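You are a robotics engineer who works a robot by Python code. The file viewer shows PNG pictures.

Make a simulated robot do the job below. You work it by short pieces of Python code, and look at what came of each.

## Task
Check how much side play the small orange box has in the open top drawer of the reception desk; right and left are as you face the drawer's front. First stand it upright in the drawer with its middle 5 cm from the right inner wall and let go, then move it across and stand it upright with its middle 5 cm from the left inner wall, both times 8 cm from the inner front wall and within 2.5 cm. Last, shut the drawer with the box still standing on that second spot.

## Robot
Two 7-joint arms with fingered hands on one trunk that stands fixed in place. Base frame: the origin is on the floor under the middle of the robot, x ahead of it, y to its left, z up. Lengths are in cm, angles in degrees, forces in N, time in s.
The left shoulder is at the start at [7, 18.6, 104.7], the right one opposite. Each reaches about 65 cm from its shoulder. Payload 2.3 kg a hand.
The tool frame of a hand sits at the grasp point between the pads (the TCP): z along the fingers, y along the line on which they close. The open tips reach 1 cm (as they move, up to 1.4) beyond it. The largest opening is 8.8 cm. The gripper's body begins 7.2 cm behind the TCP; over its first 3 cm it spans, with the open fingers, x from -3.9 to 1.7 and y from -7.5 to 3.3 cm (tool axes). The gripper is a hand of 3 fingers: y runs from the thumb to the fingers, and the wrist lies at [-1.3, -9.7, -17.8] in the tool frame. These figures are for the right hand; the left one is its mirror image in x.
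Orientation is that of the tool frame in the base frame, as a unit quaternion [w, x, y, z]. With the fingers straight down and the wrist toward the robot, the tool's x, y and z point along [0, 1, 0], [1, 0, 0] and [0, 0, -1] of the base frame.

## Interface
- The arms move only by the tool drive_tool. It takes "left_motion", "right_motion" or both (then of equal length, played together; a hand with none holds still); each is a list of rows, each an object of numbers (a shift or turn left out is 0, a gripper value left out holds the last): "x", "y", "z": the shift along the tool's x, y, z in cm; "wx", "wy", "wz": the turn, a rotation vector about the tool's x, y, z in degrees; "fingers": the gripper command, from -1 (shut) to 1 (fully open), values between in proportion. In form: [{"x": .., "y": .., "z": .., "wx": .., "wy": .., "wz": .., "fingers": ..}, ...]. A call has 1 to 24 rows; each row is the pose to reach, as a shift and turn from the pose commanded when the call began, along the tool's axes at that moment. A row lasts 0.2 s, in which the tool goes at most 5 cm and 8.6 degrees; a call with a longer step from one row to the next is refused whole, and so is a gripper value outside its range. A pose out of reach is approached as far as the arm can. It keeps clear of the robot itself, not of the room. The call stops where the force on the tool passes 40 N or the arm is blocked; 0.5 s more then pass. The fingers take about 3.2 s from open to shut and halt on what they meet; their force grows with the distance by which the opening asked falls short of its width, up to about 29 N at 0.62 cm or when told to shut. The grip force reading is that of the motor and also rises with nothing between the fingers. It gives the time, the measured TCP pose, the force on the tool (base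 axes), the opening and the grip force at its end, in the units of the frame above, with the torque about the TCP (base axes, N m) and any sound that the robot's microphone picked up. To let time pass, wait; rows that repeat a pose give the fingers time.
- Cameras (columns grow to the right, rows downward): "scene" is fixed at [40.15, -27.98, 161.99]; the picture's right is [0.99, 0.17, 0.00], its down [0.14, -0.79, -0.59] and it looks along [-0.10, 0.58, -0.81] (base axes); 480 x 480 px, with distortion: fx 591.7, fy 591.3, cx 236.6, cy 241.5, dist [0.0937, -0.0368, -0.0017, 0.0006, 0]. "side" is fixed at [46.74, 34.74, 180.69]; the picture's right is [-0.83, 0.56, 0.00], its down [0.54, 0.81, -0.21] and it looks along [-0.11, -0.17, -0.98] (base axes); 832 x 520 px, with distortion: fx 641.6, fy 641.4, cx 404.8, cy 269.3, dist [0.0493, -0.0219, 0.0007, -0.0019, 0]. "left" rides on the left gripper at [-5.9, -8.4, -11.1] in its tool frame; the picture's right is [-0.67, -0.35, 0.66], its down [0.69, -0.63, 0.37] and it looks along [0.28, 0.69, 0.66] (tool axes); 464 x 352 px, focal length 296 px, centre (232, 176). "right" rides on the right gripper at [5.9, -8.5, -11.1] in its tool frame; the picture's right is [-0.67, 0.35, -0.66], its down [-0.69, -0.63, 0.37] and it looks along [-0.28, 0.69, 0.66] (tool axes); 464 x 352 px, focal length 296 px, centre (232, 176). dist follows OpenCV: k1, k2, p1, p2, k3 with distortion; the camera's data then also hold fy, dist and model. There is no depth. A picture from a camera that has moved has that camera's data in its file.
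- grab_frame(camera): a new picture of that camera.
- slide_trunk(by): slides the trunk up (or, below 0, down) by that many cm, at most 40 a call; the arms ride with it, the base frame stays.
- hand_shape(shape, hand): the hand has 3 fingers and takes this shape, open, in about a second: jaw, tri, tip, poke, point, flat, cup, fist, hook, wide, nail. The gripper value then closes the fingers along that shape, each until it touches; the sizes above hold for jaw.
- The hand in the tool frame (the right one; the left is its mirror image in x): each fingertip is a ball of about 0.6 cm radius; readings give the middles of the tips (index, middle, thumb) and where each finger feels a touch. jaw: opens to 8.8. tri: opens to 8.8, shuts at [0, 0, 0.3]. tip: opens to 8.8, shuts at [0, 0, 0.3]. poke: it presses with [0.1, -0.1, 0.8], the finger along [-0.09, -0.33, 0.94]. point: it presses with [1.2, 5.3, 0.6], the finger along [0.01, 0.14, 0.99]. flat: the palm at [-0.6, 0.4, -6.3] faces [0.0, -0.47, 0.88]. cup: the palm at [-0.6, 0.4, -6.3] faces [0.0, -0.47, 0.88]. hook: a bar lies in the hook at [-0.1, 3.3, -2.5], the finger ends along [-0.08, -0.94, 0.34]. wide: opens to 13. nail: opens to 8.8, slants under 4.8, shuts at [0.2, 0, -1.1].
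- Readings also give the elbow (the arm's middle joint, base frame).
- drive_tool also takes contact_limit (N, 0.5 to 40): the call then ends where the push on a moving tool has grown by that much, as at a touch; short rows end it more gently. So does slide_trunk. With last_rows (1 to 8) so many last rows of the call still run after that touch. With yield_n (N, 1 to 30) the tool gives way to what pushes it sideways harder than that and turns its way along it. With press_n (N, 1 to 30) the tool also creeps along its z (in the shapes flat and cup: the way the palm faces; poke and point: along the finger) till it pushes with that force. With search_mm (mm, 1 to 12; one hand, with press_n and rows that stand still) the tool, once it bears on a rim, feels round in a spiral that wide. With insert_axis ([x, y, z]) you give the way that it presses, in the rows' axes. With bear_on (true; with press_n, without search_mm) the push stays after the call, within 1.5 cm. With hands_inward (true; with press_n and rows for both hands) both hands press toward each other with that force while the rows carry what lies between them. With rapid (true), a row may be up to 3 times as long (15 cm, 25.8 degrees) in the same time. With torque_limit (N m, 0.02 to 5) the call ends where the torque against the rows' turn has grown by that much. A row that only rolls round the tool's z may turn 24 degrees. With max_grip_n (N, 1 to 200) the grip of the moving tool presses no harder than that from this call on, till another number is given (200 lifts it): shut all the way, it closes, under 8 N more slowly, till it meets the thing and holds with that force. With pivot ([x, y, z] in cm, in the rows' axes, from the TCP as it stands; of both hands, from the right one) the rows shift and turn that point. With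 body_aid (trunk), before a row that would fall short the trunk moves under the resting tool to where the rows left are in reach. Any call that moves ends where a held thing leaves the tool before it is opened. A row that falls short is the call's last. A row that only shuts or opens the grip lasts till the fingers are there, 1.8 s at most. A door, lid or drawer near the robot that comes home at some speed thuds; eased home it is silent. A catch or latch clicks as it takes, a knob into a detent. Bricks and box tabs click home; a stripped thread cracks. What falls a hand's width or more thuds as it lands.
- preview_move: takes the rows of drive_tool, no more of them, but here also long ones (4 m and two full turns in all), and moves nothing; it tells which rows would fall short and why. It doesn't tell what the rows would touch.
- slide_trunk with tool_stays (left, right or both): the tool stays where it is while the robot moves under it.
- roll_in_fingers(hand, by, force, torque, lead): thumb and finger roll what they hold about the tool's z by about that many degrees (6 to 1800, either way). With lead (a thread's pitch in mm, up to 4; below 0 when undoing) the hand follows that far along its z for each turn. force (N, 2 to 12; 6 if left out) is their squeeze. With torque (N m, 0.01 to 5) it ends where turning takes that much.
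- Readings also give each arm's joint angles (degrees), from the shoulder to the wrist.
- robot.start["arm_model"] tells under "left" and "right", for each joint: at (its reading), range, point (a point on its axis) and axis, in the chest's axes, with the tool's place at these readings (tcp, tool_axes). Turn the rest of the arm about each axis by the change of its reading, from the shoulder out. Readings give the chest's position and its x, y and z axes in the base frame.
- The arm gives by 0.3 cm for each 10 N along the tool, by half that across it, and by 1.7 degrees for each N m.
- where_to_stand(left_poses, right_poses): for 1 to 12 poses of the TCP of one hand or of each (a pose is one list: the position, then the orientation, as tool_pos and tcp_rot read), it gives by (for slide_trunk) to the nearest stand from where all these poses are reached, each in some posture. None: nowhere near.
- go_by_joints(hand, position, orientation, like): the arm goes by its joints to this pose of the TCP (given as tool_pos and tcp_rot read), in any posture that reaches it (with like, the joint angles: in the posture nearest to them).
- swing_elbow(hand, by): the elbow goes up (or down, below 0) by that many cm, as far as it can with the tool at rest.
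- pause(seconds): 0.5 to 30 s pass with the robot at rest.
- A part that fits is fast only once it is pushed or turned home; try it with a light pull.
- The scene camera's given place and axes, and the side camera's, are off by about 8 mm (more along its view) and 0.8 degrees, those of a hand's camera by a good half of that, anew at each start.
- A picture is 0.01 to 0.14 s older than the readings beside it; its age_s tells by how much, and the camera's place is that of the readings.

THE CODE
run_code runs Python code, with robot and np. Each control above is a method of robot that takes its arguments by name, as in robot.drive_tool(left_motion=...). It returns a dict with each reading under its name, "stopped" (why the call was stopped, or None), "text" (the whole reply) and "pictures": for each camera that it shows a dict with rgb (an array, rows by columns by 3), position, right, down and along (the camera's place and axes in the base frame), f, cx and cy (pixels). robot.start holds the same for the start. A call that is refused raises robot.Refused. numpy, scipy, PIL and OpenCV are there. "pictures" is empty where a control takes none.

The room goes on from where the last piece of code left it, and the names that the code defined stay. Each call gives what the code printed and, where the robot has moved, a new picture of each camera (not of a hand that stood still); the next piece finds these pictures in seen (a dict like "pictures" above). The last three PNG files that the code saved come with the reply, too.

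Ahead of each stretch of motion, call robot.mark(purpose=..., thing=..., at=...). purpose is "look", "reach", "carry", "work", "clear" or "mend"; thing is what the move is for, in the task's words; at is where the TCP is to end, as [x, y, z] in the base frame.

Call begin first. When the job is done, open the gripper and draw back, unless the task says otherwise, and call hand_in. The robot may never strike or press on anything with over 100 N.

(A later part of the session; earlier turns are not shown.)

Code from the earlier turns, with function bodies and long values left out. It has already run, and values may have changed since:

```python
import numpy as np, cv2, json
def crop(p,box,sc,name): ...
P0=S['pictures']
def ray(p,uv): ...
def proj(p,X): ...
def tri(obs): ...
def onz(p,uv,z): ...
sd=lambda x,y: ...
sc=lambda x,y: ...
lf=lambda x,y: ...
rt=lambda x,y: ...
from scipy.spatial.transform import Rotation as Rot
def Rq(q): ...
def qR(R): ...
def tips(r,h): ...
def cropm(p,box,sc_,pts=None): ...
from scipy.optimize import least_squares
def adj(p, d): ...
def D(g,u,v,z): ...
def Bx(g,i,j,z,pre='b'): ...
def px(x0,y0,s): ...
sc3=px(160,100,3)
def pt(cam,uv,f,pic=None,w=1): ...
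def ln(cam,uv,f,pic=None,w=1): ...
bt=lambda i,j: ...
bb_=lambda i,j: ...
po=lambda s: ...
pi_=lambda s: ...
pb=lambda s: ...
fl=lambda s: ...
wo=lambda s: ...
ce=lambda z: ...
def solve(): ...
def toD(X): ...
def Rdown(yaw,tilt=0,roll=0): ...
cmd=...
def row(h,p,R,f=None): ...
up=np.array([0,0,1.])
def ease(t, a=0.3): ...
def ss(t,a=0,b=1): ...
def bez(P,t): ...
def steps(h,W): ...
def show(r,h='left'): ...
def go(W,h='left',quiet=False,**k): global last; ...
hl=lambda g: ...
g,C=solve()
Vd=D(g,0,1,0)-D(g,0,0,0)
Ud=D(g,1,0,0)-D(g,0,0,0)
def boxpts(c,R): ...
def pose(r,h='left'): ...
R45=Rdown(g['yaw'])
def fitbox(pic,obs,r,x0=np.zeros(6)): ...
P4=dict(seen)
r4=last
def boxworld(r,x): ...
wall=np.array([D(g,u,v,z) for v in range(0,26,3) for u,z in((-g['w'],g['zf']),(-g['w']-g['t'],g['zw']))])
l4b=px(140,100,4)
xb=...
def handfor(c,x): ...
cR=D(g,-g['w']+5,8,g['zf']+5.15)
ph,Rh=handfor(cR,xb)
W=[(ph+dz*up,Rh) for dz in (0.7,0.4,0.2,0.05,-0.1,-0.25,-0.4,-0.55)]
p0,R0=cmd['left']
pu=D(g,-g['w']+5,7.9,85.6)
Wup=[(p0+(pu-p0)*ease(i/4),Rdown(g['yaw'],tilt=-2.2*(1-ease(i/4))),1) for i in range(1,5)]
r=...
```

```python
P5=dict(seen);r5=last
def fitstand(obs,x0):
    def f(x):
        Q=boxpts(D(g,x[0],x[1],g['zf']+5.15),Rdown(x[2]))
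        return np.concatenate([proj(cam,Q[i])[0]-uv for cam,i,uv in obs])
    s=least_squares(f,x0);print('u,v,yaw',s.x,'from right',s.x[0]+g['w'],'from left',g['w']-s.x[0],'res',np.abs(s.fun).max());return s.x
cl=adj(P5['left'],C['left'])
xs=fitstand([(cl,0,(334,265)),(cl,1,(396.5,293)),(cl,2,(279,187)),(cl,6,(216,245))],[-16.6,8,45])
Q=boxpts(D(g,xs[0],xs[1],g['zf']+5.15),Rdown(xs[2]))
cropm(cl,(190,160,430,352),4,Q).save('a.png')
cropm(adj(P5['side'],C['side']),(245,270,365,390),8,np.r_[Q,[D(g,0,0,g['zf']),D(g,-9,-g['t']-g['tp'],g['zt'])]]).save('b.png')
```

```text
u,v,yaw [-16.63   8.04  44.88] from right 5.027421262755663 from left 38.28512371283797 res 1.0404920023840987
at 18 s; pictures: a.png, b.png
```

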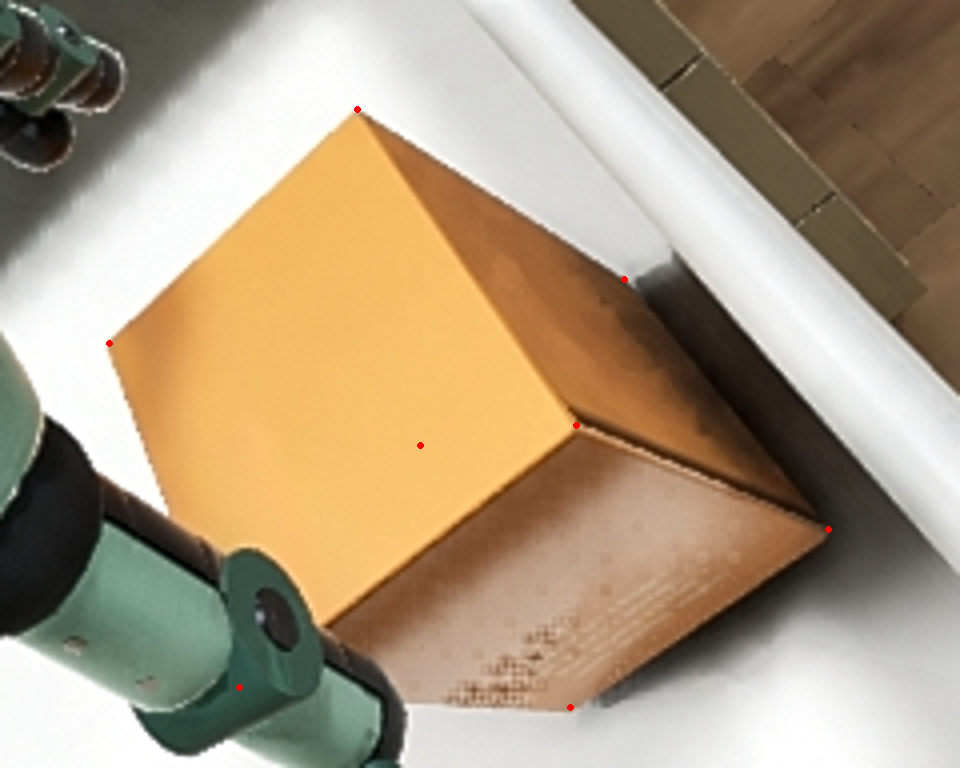

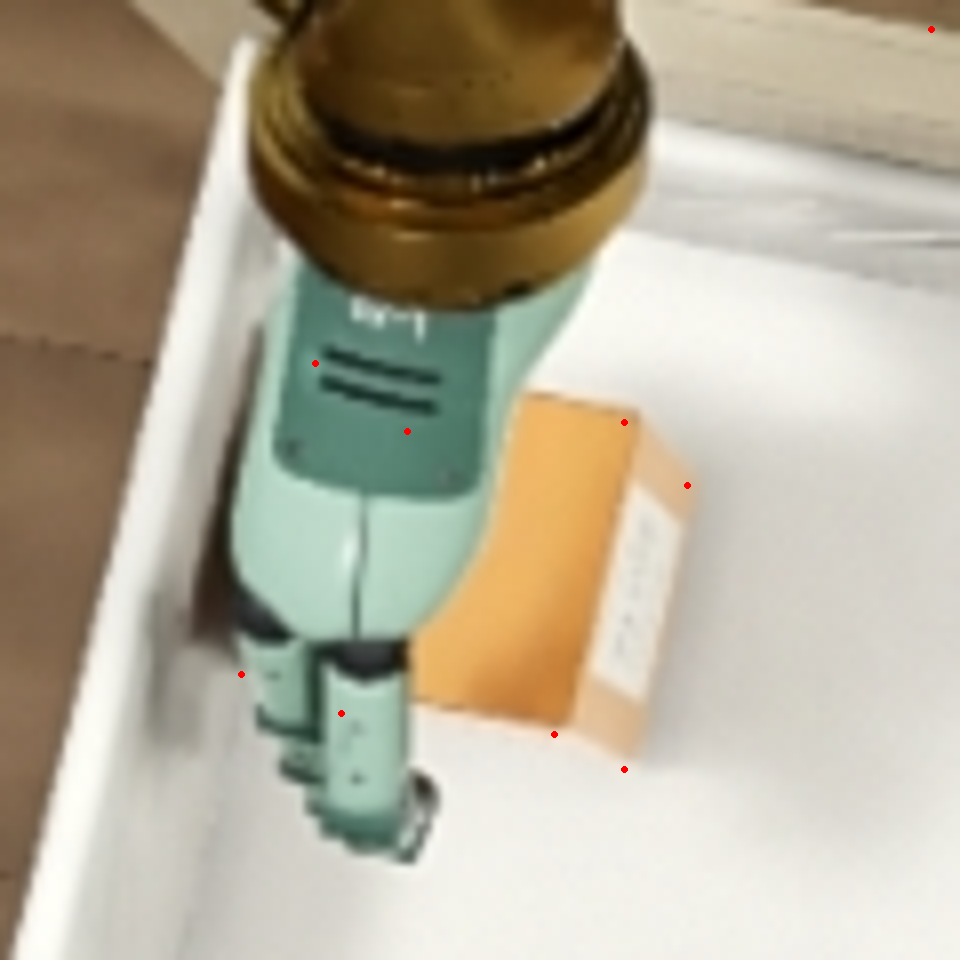

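```python
def onu(p,uv,u):
    o,v=ray(p,uv);t=(u-toD(o)[0])/(v@Ud);return toD(o+t*v)
print('lower front corner',onu(adj(P4['left'],C['left']),(287,95),-g['W']),onu(adj(P4['left'],C['left']),(294,100),-g['W']),onu(adj(P4['left'],C['left']),l4b(1104,511),-g['W']))
print(onu(adj(P0['scene'],C['scene']),sc3(760,1053),-g['W']))
Pg2=D(g,xs[0]+.1,xs[1]-.05,81.0);eL=D(g,g['w']-5,8,81.0)
base=[(Pg2,R45),(Pg2+2.5*up+2*Ud,R45),((Pg2+eL)/2+2.5*up,R45),(eL+2.5*up-2*Ud,R45),(eL,R45),(eL+9*up,R45)]
print(robot.preview_move(left_motion=[row('left',*w) for w in base])['text'])
for u,z,th,yw,vs in [(3,78.3,40,45,-6.3),(3,78.3,30,45,-6.3),(12,78,40,45,-4),(12,78,35,45,-4),(12,78,40,30,-4)]:
    Rt=Rdown(yw,tilt=-th)
    W=base+[(D(g,(u+16)/2,-7,90),Rdown(yw,tilt=-th/2)),(D(g,u,vs-2.5,z+3),Rt),(D(g,u,vs,z),Rt),(D(g,u,vs+15,z),Rt),(D(g,u,vs+30.5,z),Rt)]
    print(u,z,th,yw,toD(Rt[:,2]+D(g,0,0,0)),robot.preview_move(left_motion=[row('left',*w) for w in W])['text'])
```

```text
lower front corner [-24.71  27.54  69.68] [-24.71  23.76  71.71] [-24.71  27.71   9.52]
[-24.71  24.5   17.53]
every row is in reach
left fingertips at the last pose, as now bent (base frame): [[35.0, 43.9, 89.9], [34.1, 44.9, 89.8], [27.6, 37.2, 89.9]]
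3 78.3 40 45 [-0.    0.64 -0.77] left hand would fall short: row 7, 8, 9, 10, 11 (row 7: joint 4 at its end (1 is at the shoulder); short by 12.7 cm and 15.0 degrees; another posture of the arm reaches the last pose; with body_aid the robot looks for a place from which the rows are in reach)
left fingertips at the last pose, as now bent (base frame): [[55.5, 44.9, 81.5], [54.6, 46.0, 81.5], [49.7, 39.9, 75.1]]
3 78.3 30 45 [-0.    0.5  -0.87] left hand would fall short: row 7, 8, 9, 10 (row 7: joint 4 at its end (1 is at the shoulder); short by 12.4 cm and 12.0 degrees; another posture of the arm reaches the last pose; with body_aid the robot looks for a place from which the rows are in reach)
left fingertips at the last pose, as now bent (base frame): [[55.8, 45.3, 80.8], [54.9, 46.4, 80.7], [49.3, 39.5, 75.8]]
12 78 40 45 [-0.    0.64 -0.77] left hand would fall short: row 7, 8, 9, 10 (row 7: joint 4 at its end (1 is at the shoulder); short by 11.7 cm and 15.0 degrees; another posture of the arm reaches the last pose; with body_aid the robot looks for a place from which the rows are in reach)
left fingertips at the last pose, as now bent (base frame): [[50.7, 52.9, 81.2], [49.9, 54.0, 81.2], [45.0, 47.9, 74.8]]
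12 78 35 45 [-0.    0.57 -0.82] left hand would fall short: row 7, 8, 9, 10 (row 7: joint 4 at its end (1 is at the shoulder); short by 11.6 cm and 14.0 degrees; another posture of the arm reaches the last pose; with body_aid the robot looks for a place from which the rows are in reach)
left fingertips at the last pose, as now bent (base frame): [[50.9, 53.1, 80.9], [50.0, 54.2, 80.8], [44.8, 47.7, 75.1]]
12 78 40 30 [-0.17  0.62 -0.77] left hand would fall short: row 7, 8, 9, 10 (row 7: joint 4 at its end (1 is at the shoulder); short by 11.7 cm and 18.0 degrees; another posture of the arm reaches the last pose; with body_aid the robot looks for a place from which the rows are in reach)
left fingertips at the last pose, as now bent (base frame): [[51.3, 52.1, 81.2], [50.7, 53.3, 81.2], [44.3, 48.7, 74.8]]
at 18 s; pictures: scene, side
```

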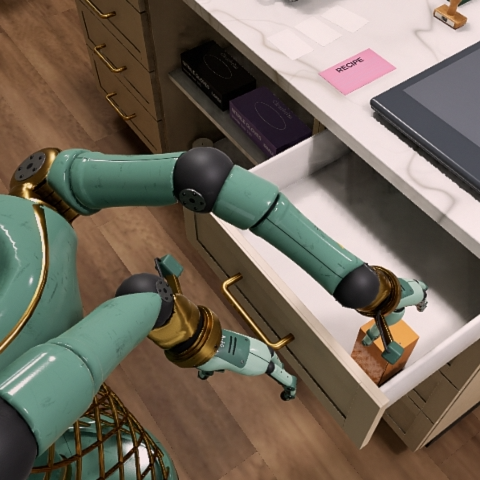

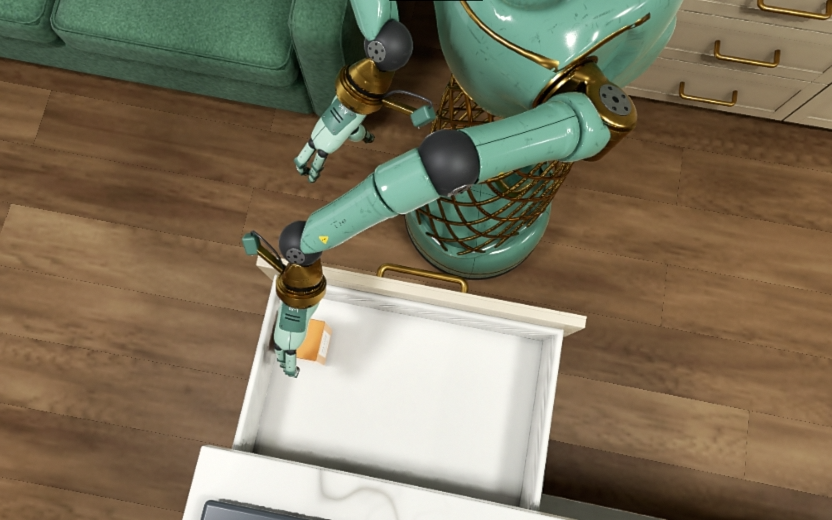

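```python
cmd['left']=pose(last);p0=cmd['left'][0]
robot.mark(purpose='reach',thing='small orange box',at=list(map(float,Pg2)))
r=go([(p0+(Pg2-p0)*ease(i/4),R45,1) for i in range(1,5)],quiet=True)
print(toD(r['left_tool_pos']),r['left_wrist_force'],r.get('left_touch'))
if not r['stopped']:
    r=go([(Pg2,R45,-1)],max_grip_n=12)
```

```text
[-16.32   7.86  80.91] [0.8, -0.4, 0.2] None
clock: 21.2
left_tool_pos: [54.4, 17.23, 80.95]
left_tcp_rot: [0.003, 0.382, 0.924, -0.001]
left_wrist_force: [0.6, 0.0, 0.3]
left_mean force: [0.13, -0.12, 0.03]
left_wrist_torque: [-0.03, 0.04, -0.02]
left_finger_gap: 5.61
left_finger_force: 12.2
left_shape: jaw
left_fingertips: [[-0.53, 3.53, 0.35], [0.92, 3.48, 0.38], [0.0, -3.38, 0.31]]
left_touch: [[-0.51, 3.05, 0.37], [0.93, 3.06, 0.37], [0.01, -3.0, 0.29]]
left_joint angles: [111.4, -8.9, 5.8, 60.9, -54.7, -40.1, 95.3]
left_elbow: [28.73, 14.93, 110.56]
left joints allow a turn about the tool's z of: [50.0, -20.0]
trunk travel left (down, up): [-60.4, 23.6]
chest position: [0.48, 0.09, 104.67]
stopped: None
at 21 s; pictures: scene, left, side
```

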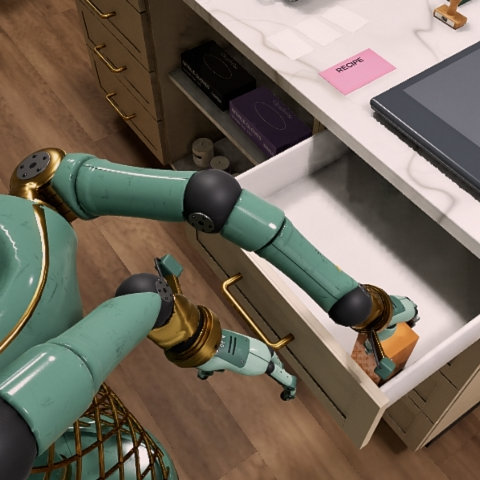

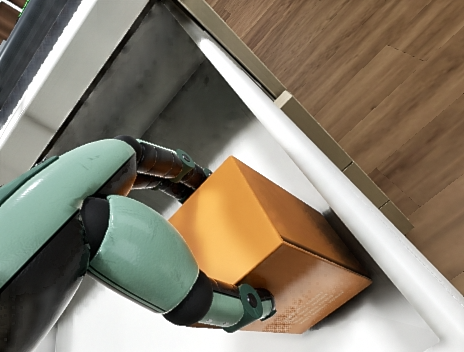

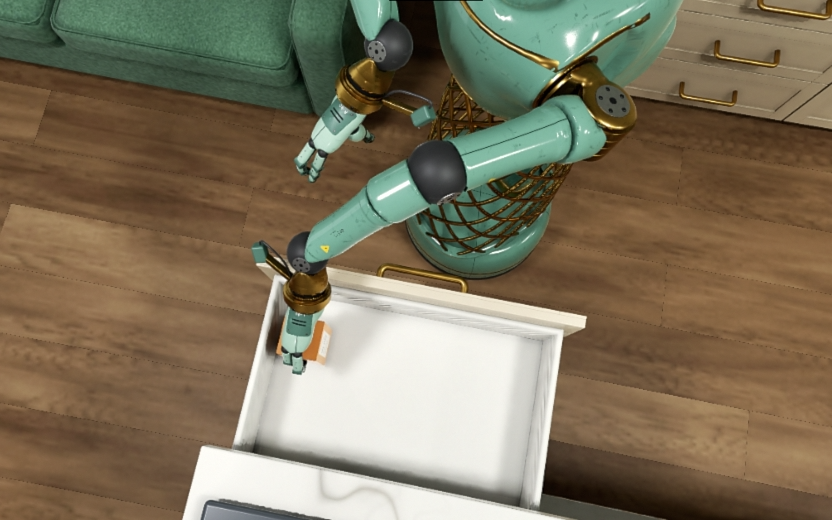

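```python
P6=dict(seen);r6=last
cmd['left']=pose(last);p0=cmd['left'][0]
eL=D(g,g['w']-5+.1,7.95,80.95)
N=18;W=[]
for i in range(1,N+1):
    t=i/N
    p=p0+(eL-p0)*ease((t-.08)/.88,.3);p[2]=80.95+2.6*ss(t,0,.25)-1.5*ss(t,.7,1)
    W.append((p,R45))
print(steps('left',W))
pv=robot.preview_move(left_motion=[row('left',*w) for w in W])['text'];print(pv)
if pv.startswith('every'):
    robot.mark(purpose='carry',thing='small orange box',at=list(map(float,eL)))
    r=go(W);print(toD(r['left_tool_pos']))
```

```text
(np.float64(2.982387782481566), np.float64(0.3629422003957685))
every row is in reach
left fingertips at the last pose, as now bent (base frame): [[34.2, 42.7, 82.0], [33.2, 43.7, 81.9], [28.9, 38.2, 82.0]]
clock: 26.2
left_tool_pos: [31.42, 40.49, 82.33]
left_tcp_rot: [-0.004, 0.383, 0.924, 0.0]
left_wrist_force: [0.2, 0.0, -1.3]
left_wrist_torque: [-0.03, 0.0, -0.04]
left_finger_gap: 5.51
left_finger_force: 12.0
left_shape: jaw
left_fingertips: [[-0.53, 3.53, 0.35], [0.92, 3.48, 0.38], [-0.01, -3.35, 0.25]]
left_touch: [[-0.49, 3.12, 0.28], [0.92, 3.15, 0.43], [-0.01, -2.99, 0.22]]
left_joint angles: [121.8, -1.0, -52.4, 129.2, -41.5, 43.0, 68.7]
left_elbow: [27.08, 19.68, 115.35]
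left joints allow a turn about the tool's z of: [340.0, -180.0]
trunk travel left (down, up): [-60.4, 23.6]
chest position: [0.53, 0.14, 104.73]
stopped: None
[16.38  8.1  82.33]
at 26 s; pictures: scene, left, side
```

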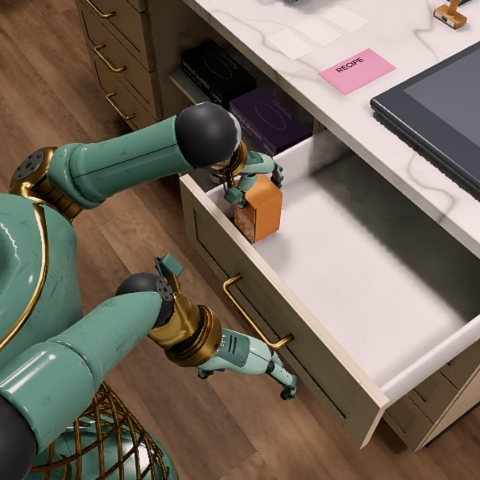

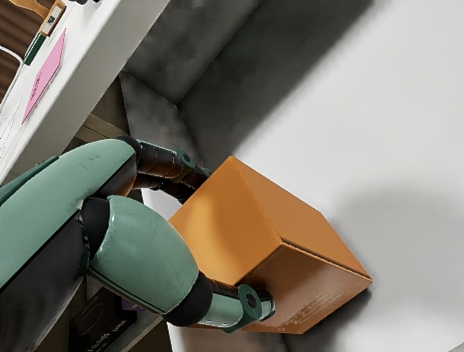

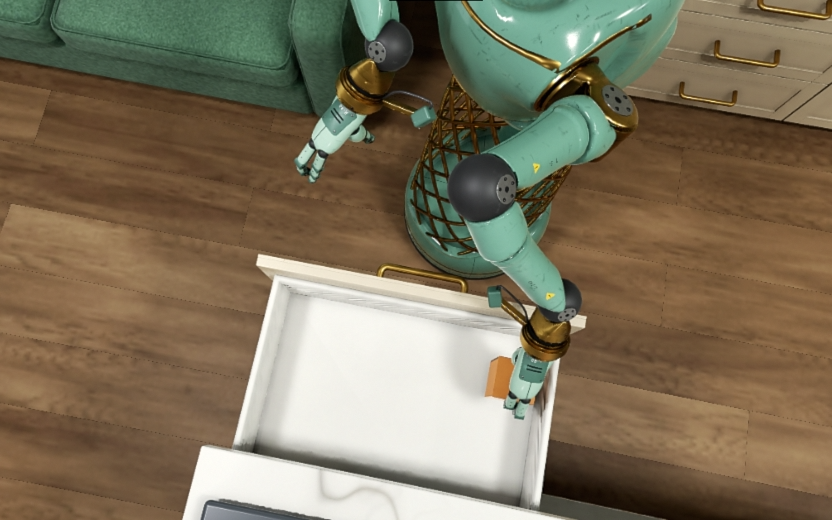

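```python
P7=dict(seen);r7=last
cmd['left']=pose(last)
W=[(eL+dz*up,R45) for dz in (0.8,0.45,0.2,0.05,-0.1,-0.25,-0.4,-0.55)]
robot.mark(purpose='carry',thing='small orange box',at=list(map(float,eL)))
r=go(W,contact_limit=2.5);print(toD(r['left_tool_pos']))
```

```text
clock: 28.0
left_tool_pos: [30.96, 40.76, 81.05]
left_tcp_rot: [0.0, 0.383, 0.924, 0.002]
left_wrist_force: [0.4, 0.0, 0.0]
left_wrist_torque: [-0.02, -0.01, -0.01]
left_finger_gap: 5.5
left_finger_force: 12.1
left_shape: jaw
left_fingertips: [[-0.53, 3.53, 0.35], [0.92, 3.48, 0.38], [-0.01, -3.35, 0.25]]
left_touch: [[-0.49, 3.1, 0.3], [0.92, 3.17, 0.36], [0.01, -2.99, 0.19]]
left_joint angles: [118.2, 0.6, -51.7, 129.0, -37.8, 46.1, 66.4]
left_elbow: [27.8, 20.76, 114.36]
left joints allow a turn about the tool's z of: [340.0, -190.0]
trunk travel left (down, up): [-60.4, 23.6]
chest position: [0.51, 0.13, 104.73]
stopped in row 6 (left hand): the force on the tool changed by as much as was asked; the commanded pose now lies on the row's line, as far along as the tool got
stopped: stopped in row 6 (left hand): the force on the tool changed by as much as was asked; the commanded pose now lies on the row's line, as far along as the tool got
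[16.9   7.97 81.05]
at 28 s; pictures: scene, left, side
```

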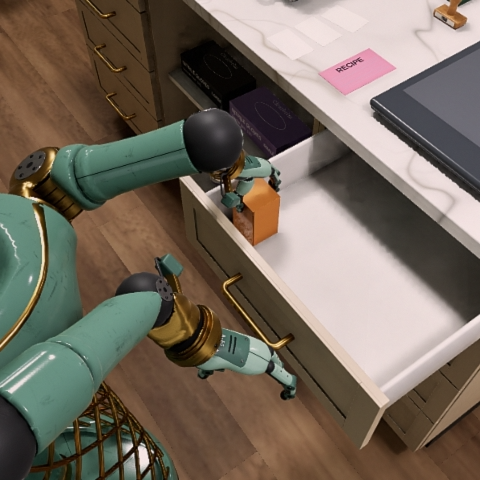

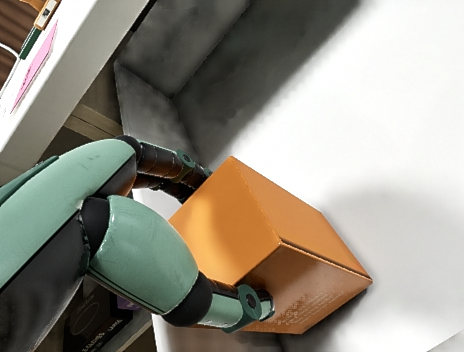

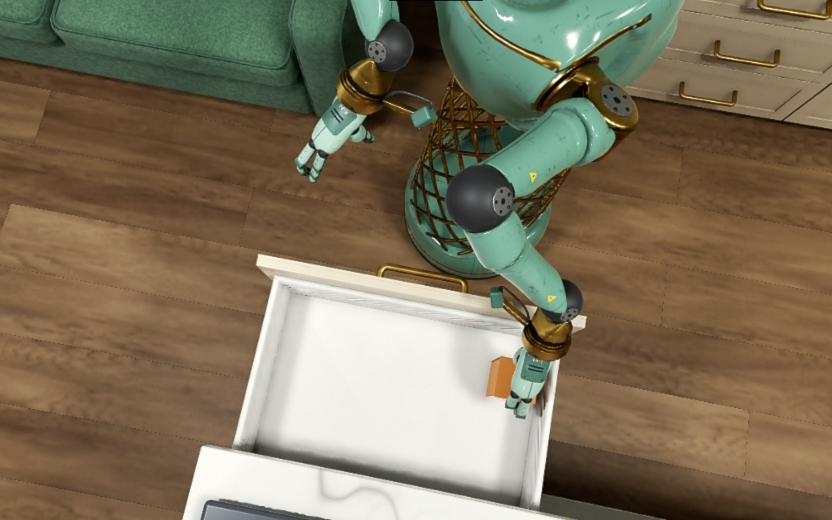

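```python
print(toD(onz(adj(P4['left'],C['left']),(287,95),69.1)),toD(onz(adj(P4['left'],C['left']),(294,100),69.1)))
p0,R0=cmd['left']
def tohandle(u,th,N=18,yw=0):
    Rt=Rdown(g['yaw'],tilt=-th)
    ph=D(g,u,g['hv2'],g['hz'])-0.1*Rt[:,2]
    ps=p0.copy();ps[2]=86.5
    key=np.array([toD(ps),[14,7.7,89.3],[7,6,90],[u+1,2,89.8],[u,-3.2,89],[u,-6.3,86.3],toD(ph-4*Rt[:,2]),toD(ph)])
    from scipy.interpolate import PchipInterpolator
    s=np.r_[0,np.cumsum(np.linalg.norm(np.diff(key,axis=0),axis=1))];s/=s[-1]
    f=PchipInterpolator(s,key)
    W=[]
    for i in range(1,N+1):
        e=ease(i/N,.25)
        W.append((D(g,*f(e)),Rdown(g['yaw']+yw*ss(e,0,.55)*(1-ss(e,.65,.97)),tilt=-th*ss(e,.6,1))))
    return W,ph,Rt
for u in (3,0,-2,-4):
  for th in (28,):
    W,ph,Rt=tohandle(u,th)
    WW=[(p0+5.5*up,R45)]+W+[(ph+d*Vd,Rt) for d in (10,20,30.5)]
    print(u,th,robot.preview_move(left_motion=[row('left',*w) for w in WW])['text'].split('\n')[0])
```

```text
[-24.74  28.24  69.1 ] [-24.85  26.71  69.1 ]
3 28 left hand would fall short: row 12, 13, 14, 15, 16, 17, 18, 19, 20 (row 12: joint 4 at its end (1 is at the shoulder); short by 0.7 cm and 0.0 degrees; another posture of the arm reaches the last pose; with body_aid the robot looks for a place from which the rows are in reach)
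0 28 left hand would fall short: row 11, 15, 16, 17, 18, 19 (row 11: the arm would meet the robot's body; short by 2.4 cm and 0.0 degrees; another posture of the arm reaches the last pose; with body_aid the robot looks for a place from which the rows are in reach)
-2 28 left hand would fall short: row 12, 16, 17, 18, 19 (row 12: the arm would meet the robot's body; short by 3.0 cm and 1.0 degrees; another posture of the arm reaches the last pose; with body_aid the robot looks for a place from which the rows are in reach)
-4 28 left hand would fall short: row 12, 13, 14, 15, 16, 17, 18, 19 (row 12: the arm would meet the robot's body; short by 1.1 cm and 0.0 degrees; another posture of the arm reaches the last pose; with body_aid the robot looks for a place from which the rows are in reach)
at 28 s; pictures: scene, side
```

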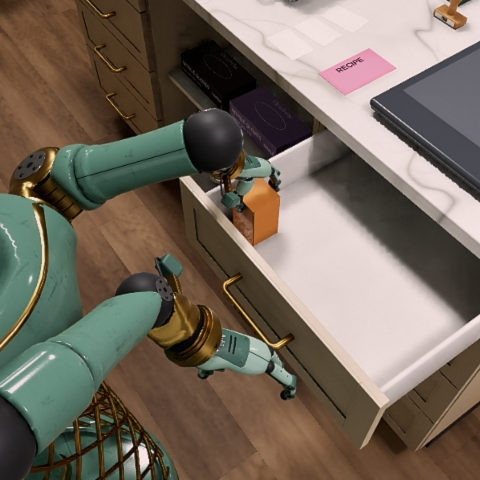

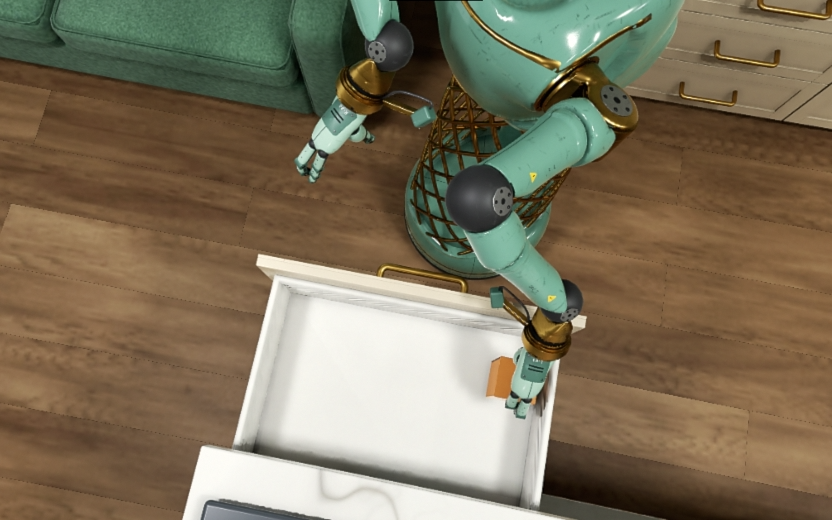

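```python
from scipy.interpolate import PchipInterpolator
import itertools,time
ps=toD(p0);ps[2]=86.5
def topush(u,z,yf,th,yc,N=19):
    key=np.array([[ps[0],ps[1],ps[2],g['yaw'],0],
      [ps[0]-.3,ps[1]-1.5,89.8,g['yaw']-15,3],
      [(ps[0]+u)/2,2,90.5,(yc*.7+g['yaw']*.3),th*.4],
      [u+.5,-4.5,89.6,yc,th*.7],
      [u,-8,85.5,yc+(yf-yc)*.15,th*.9],
      [u,-8.3,z+2,yc+(yf-yc)*.7,th],
      [u,-7,z,yf,th]])
    d=np.diff(key,axis=0);s=np.r_[0,np.cumsum(np.maximum(np.linalg.norm(d[:,:3],axis=1),np.linalg.norm(d[:,3:],axis=1)/3.2))];s/=s[-1]
    f=PchipInterpolator(s,key)
    W=[]
    for i in range(1,N+1):
        k=f(ease(i/N,.15));W.append((D(g,*k[:3]),Rdown(k[3],tilt=-k[4])))
    return W
t0=time.time()
for u,z,yf,th,yc in [(13,78,5,35,-35),(13,78,0,40,-20),(13,78,10,40,-25),(13,78,-5,35,-25),(13,76,-10,30,-25),(13,80,15,50,-25),(16,78,0,45,-10),(16,79,-5,45,-5)]:
    W=topush(u,z,yf,th,yc);ph,Rt=W[-1]
    WW=[(D(g,*ps),R45)]+W+[(ph+d*Vd,Rt) for d in (10,20,30,32)]
    print(u,z,yf,th,yc,robot.preview_move(left_motion=[row('left',*w) for w in WW])['text'].split('\n')[0][:210],round(time.time()-t0))
```

```text
13 78 5 35 -35 every row is in reach 1
13 78 0 40 -20 left hand would fall short: row 14, 15 (row 14: joint 4 at its end (1 is at the shoulder); short by 2.4 cm and 4.0 degrees; another posture of the arm reaches the last pose; with body_aid the robot looks for a  2
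13 78 10 40 -25 every row is in reach 3
13 78 -5 35 -25 every row is in reach 4
13 76 -10 30 -25 left hand would fall short: row 14, 24 (row 14: joint 4 at its end (1 is at the shoulder); short by 2.7 cm and 3.0 degrees; the last pose is in reach with the trunk moved by -5.0 cm; with body_aid the robot loo 5
13 80 15 50 -25 left hand would fall short: row 24 (row 24: joint 1 at its end (1 is at the shoulder); short by 1.4 cm and 0.0 degrees; another posture of the arm reaches the last pose; with body_aid the robot looks for a plac 6
16 78 0 45 -10 left hand would fall short: row 23, 24 (row 23: joint 1 at its end (1 is at the shoulder); short by 1.6 cm and 0.0 degrees; another posture of the arm reaches the last pose; with body_aid the robot looks for a  7
16 79 -5 45 -5 left hand would fall short: row 9, 10, 11, 12, 13, 14, 15, 16, 17, 18, 19, 20, 24 (row 9: joint 4 at its end (1 is at the shoulder); short by 1.6 cm and 6.0 degrees; the last pose is in reach with the trunk mov 8
at 28 s; pictures: scene, side
```

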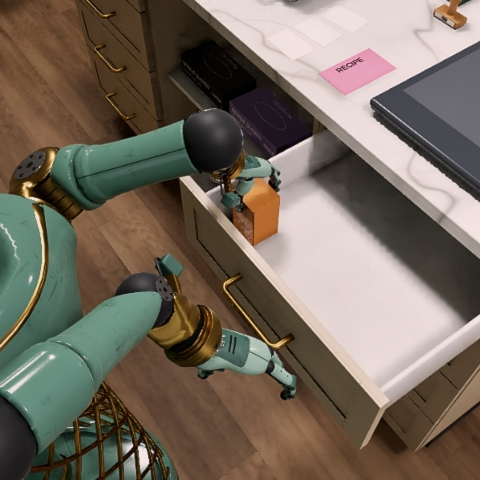

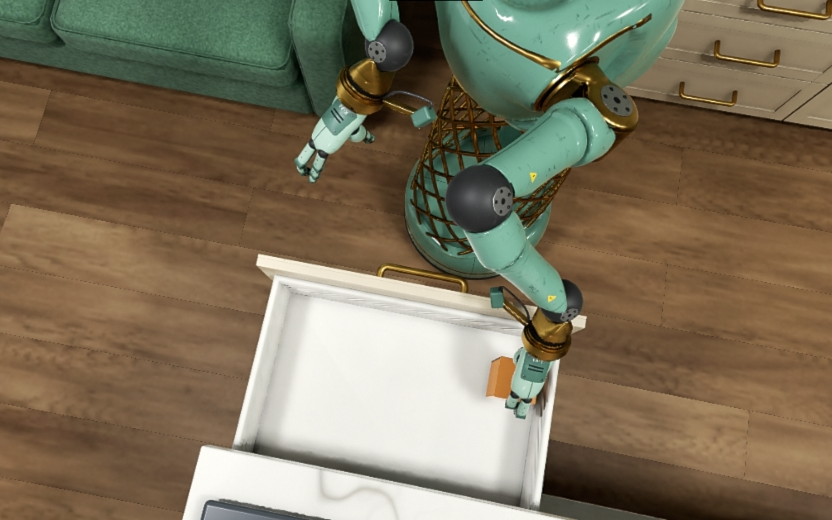

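```python
p0,R0=cmd['left'];pu=D(g,*ps)
robot.mark(purpose='clear',thing='small orange box',at=list(map(float,pu)))
r=go([(p0,R0,0.9)],quiet=True);print(r['left_finger_gap'],r.get('left_touch'),r['left_fingertips'])
if not r['stopped'] and r['left_finger_gap']>7.8:
    r=go([(p0+(pu-p0)*ease(i/4),R45,0.9) for i in range(1,5)])
```

```text
8.41 None [[-0.47, 4.76, 0.31], [0.92, 4.85, 0.27], [-0.1, -4.95, 0.2]]
clock: 30.8
left_tool_pos: [30.95, 40.92, 86.39]
left_tcp_rot: [0.001, 0.383, 0.924, -0.002]
left_wrist_force: [0.1, -0.5, 0.3]
left_wrist_torque: [0.0, -0.03, 0.02]
left_finger_gap: 8.38
left_finger_force: 0.1
left_shape: jaw
left_fingertips: [[-0.47, 4.76, 0.31], [0.92, 4.85, 0.27], [-0.1, -4.95, 0.2]]
left_joint angles: [133.9, -1.2, -55.9, 130.7, -54.2, 37.1, 72.6]
left_elbow: [24.42, 19.95, 119.69]
left joints allow a turn about the tool's z of: [340.0, -190.0]
trunk travel left (down, up): [-60.4, 23.6]
chest position: [0.49, 0.12, 104.73]
stopped: None
at 31 s; pictures: scene, left, side
```

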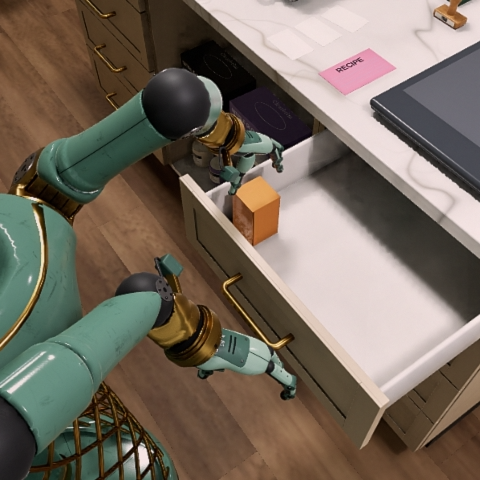

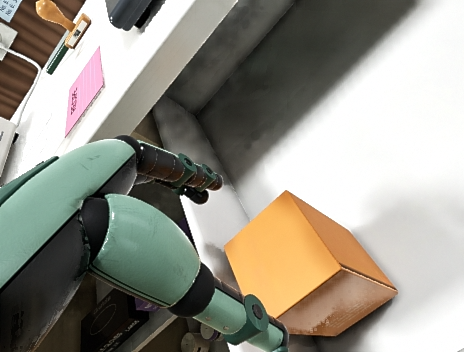

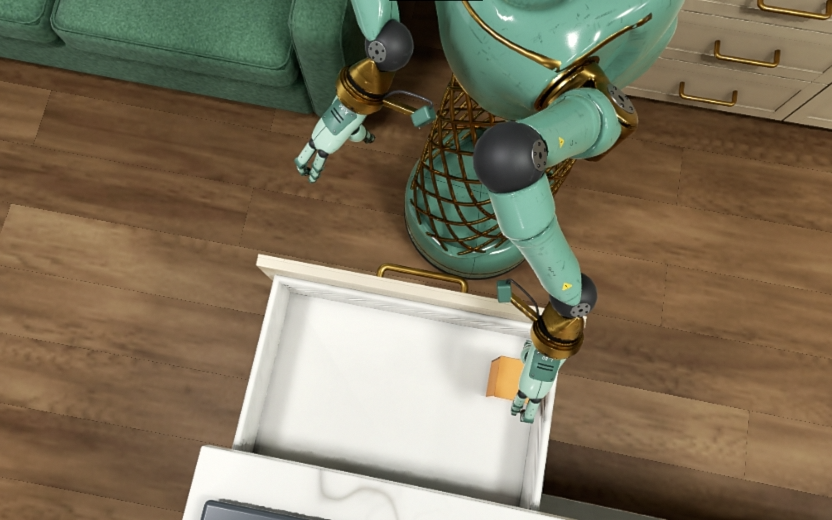

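```python
P8=dict(seen);r8=last
cl=adj(P8['left'],C['left'])
xs2=fitstand([(cl,0,(341,266)),(cl,1,(398.5,291)),(cl,2,(286,189.5)),(cl,6,(223,246))],[16.6,8,45])
Q=boxpts(D(g,xs2[0],xs2[1],g['zf']+5.15),Rdown(xs2[2]))
cropm(adj(P8['scene'],C['scene']),(170,140,310,260),7,np.r_[Q,[po(1)(g),D(g,g['w'],20,g['zf'])]]).save('a.png')
cmd['left']=pose(last);ps=toD(cmd['left'][0])
N=22
W=topush(13,78,10,40,-27,N)
W=[(p,R,0.9-1.8*min(1,(i+1)/15)) for i,(p,R) in enumerate(W)]
print(steps('left',W))
def handpts(f):
    o=(f+1)/2
    P=[(x,y,z) for x in(-2,0,2.4) for y,z in[(-1.6-4.1*o,.9),(2.6+3.6*o,.9),(4+2.2*o,-2),(4+1.5*o,-4),(-4.4-o,-3),(0,.9)]]
    P+=[(x,y,z) for x in(-1.7,3.9) for y in(-7.5,-2,3.3) for z in(-7.2,-10.2)]
    P+=[(-5.9+a,-8.4+b,-11.1+c) for a in(-2,2) for b in(-2,2) for c in(-2,2)]
    P+=[(1.3+a,-9.7+b,-17.8+c) for a in(-3,3) for b in(-3,3) for c in(-3,3)]
    return np.array(P)
def dbox(X,lo,hi): return np.linalg.norm(np.maximum(0,np.maximum(np.array(lo)-X,X-np.array(hi))),axis=1).min()
for i,(p,R,f) in enumerate(W):
    X=toD(p+handpts(min(.9,f+.25))@R.T)
    print(i,toD(p),round(f,2),'panel %.1f handle %.1f box %.1f'%(dbox(X,[-24.8,-2.8,69],[24.8,-1,86.7]),dbox(X,[-7.4,-6.9,77.7],[7.4,-2,79]),dbox(X,[13.6,5,72],[19.8,11,82.8])))
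ph,Rt,_=W[-1]
print(robot.preview_move(left_motion=[row('left',*w) for w in W+[(ph+15*Vd,Rt),(ph+32.5*Vd,Rt)]])['text'])
```

```text
u,v,yaw [16.78  7.99 45.14] from right 38.438309143397476 from left 4.87423583219616 res 0.7649699648600858
(np.float64(2.4281720167720278), np.float64(8.435282981689262))
0 [17.01  7.98 86.68] 0.78 panel 3.5 handle 11.2 box 3.0
1 [16.96  7.69 87.59] 0.66 panel 3.1 handle 11.7 box 3.9
2 [16.86  7.2  88.95] 0.54 panel 3.0 handle 12.7 box 5.2
3 [16.7   6.5  89.83] 0.42 panel 2.9 handle 13.4 box 6.1
4 [16.48  5.8  90.06] 0.3 panel 2.7 handle 13.5 box 6.4
5 [16.21  5.09 90.24] 0.18 panel 2.4 handle 13.6 box 6.5
6 [15.89  4.34 90.37] 0.06 panel 2.2 handle 13.5 box 6.5
7 [15.54  3.5  90.45] -0.06 panel 2.1 handle 13.1 box 6.5
8 [15.18  2.52 90.5 ] -0.18 panel 2.0 handle 12.7 box 6.6
9 [14.8   1.27 90.48] -0.3 panel 1.8 handle 12.3 box 6.8
10 [14.35 -0.51 90.32] -0.42 panel 1.6 handle 11.9 box 7.2
11 [13.89 -2.51 90.04] -0.54 panel 1.3 handle 11.6 box 8.0
12 [13.53 -4.33 89.65] -0.66 panel 0.8 handle 11.1 box 9.0
13 [13.26 -6.03 88.62] -0.78 panel 1.4 handle 10.1 box 10.0
14 [13.05 -7.55 86.74] -0.9 panel 1.8 handle 8.6 box 10.6
15 [13.   -8.06 84.9 ] -0.9 panel 1.8 handle 7.3 box 10.4
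16 [13.   -8.2  83.01] -0.9 panel 1.8 handle 5.8 box 9.9
17 [13.   -8.28 81.14] -0.9 panel 1.7 handle 4.2 box 9.6
18 [13.   -8.25 79.62] -0.9 panel 1.6 handle 2.9 box 9.4
19 [13.   -7.67 78.66] -0.9 panel 1.0 handle 2.4 box 8.8
20 [13.   -7.17 78.16] -0.9 panel 0.5 handle 2.3 box 8.3
21 [13. -7. 78.] -0.9 panel 0.3 handle 2.2 box 8.1
every row is in reach
left fingertips at the last pose, as now bent (base frame): [[49.9, 50.5, 80.9], [49.8, 51.9, 81.0], [42.5, 49.7, 74.8]]
at 31 s; pictures: scene, side, a.png
```

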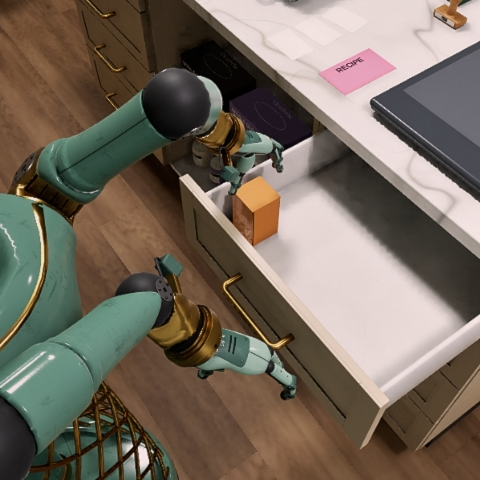

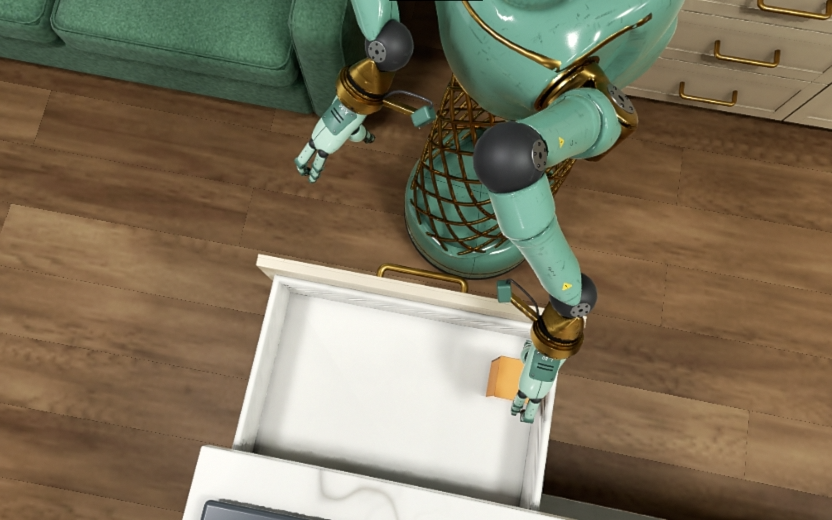

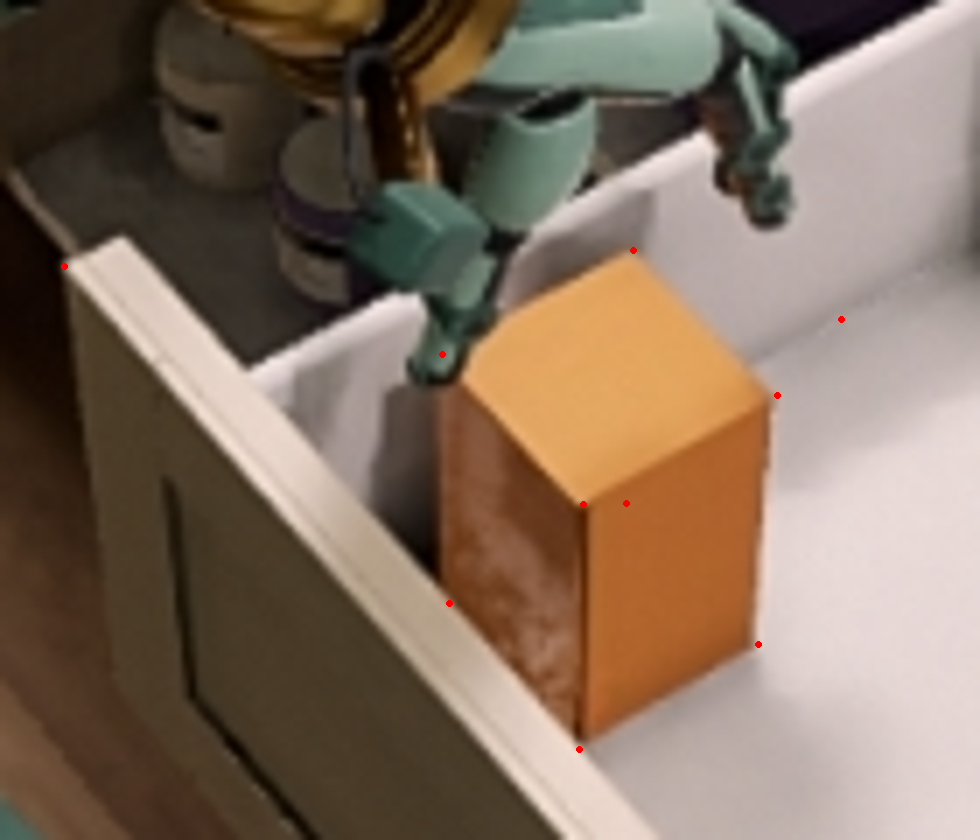

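```python
def bright(p):
    q=dict(p);q['rgb']=(255*(p['rgb']/255.)**.5).astype(np.uint8);return q
line=np.array([D(g,u,28.3,83.0) for u in np.arange(-24,25,2)])
cropm(bright(adj(P6['left'],C['left'])),(20,0,320,220),4,line).save('a.png')
cropm(bright(adj(P7['left'],C['left'])),(20,0,320,220),4,line[8:]).save('b.png')
```

```text
at 31 s; pictures: a.png, b.png
```

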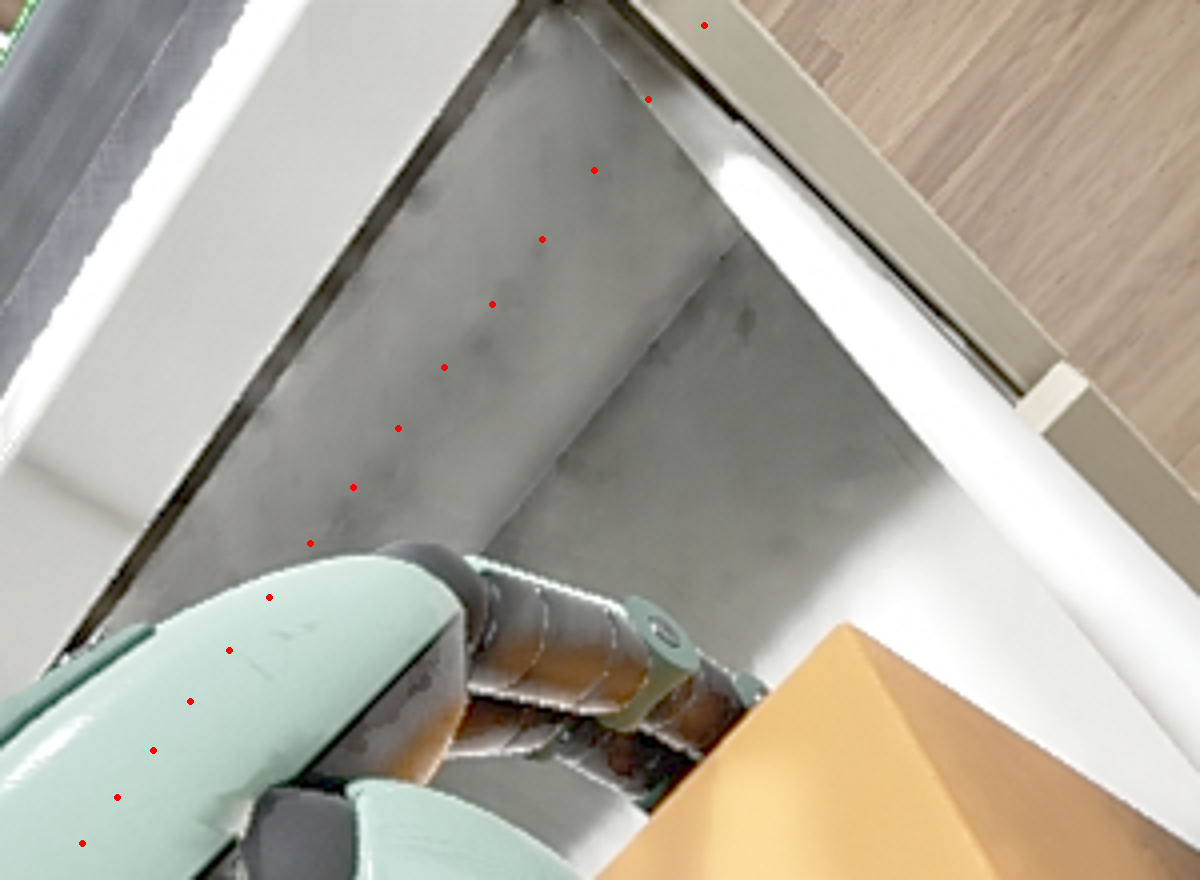

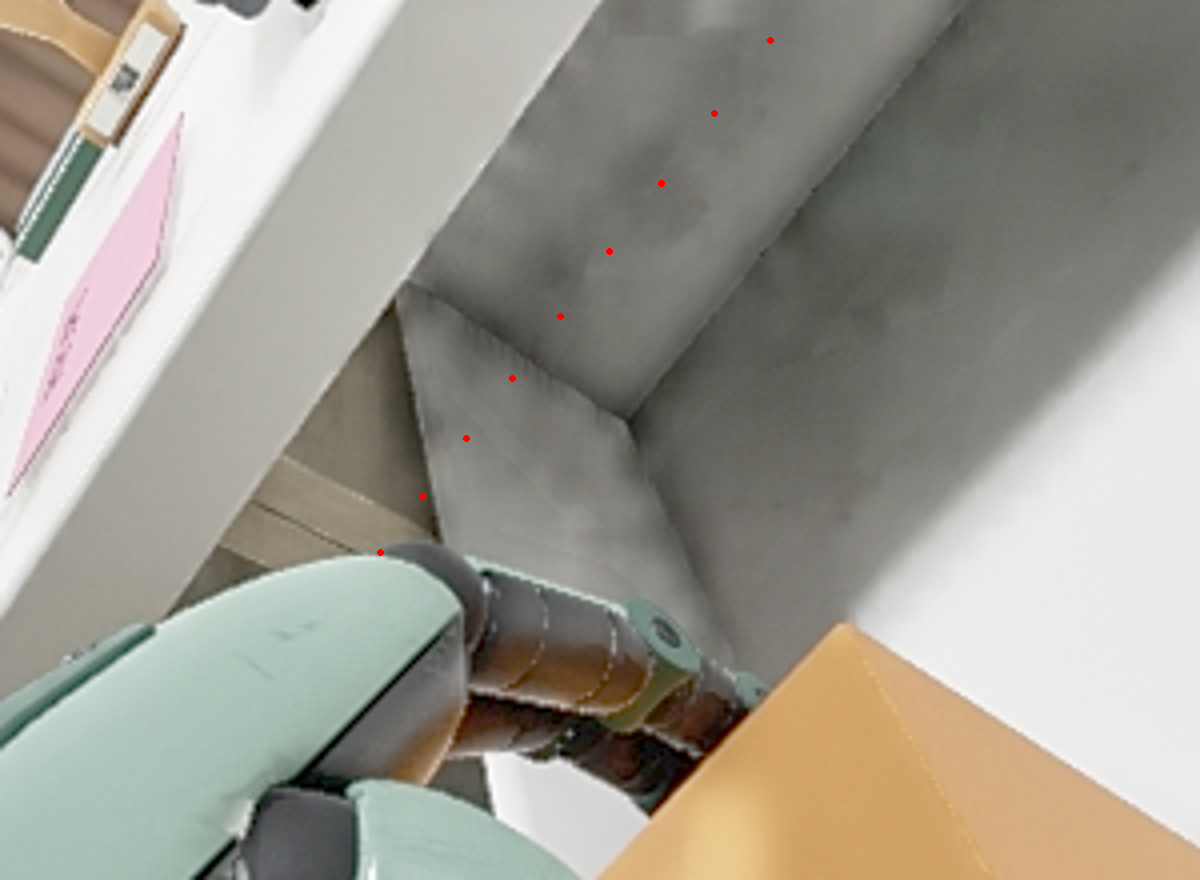

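```python
W2=[(p+0.7*np.exp(-((i-11.5)/3)**2)*up,R,max(-1,0.9-1.9*(i+1)/15)) for i,(p,R,f) in enumerate(W)]
pv=robot.preview_move(left_motion=[row('left',*w) for w in W2+[(ph+15*Vd,Rt),(ph+32.5*Vd,Rt)]])['text'];print(pv)
if pv.startswith('every'):
    robot.mark(purpose='reach',thing='top drawer',at=list(map(float,ph)))
    r=go(W2);print(toD(r['left_tool_pos']))
```

```text
left hand would fall short: row 24 (row 24: joint 1 at its end (1 is at the shoulder); short by 2.9 cm and 0.0 degrees; another posture of the arm reaches the last pose; with body_aid the robot looks for a place from which the rows are in reach)
left fingertips at the last pose, as now bent (base frame): [[49.9, 50.5, 80.9], [49.8, 51.9, 81.0], [42.5, 49.7, 74.8]]
at 31 s; pictures: scene, side
```

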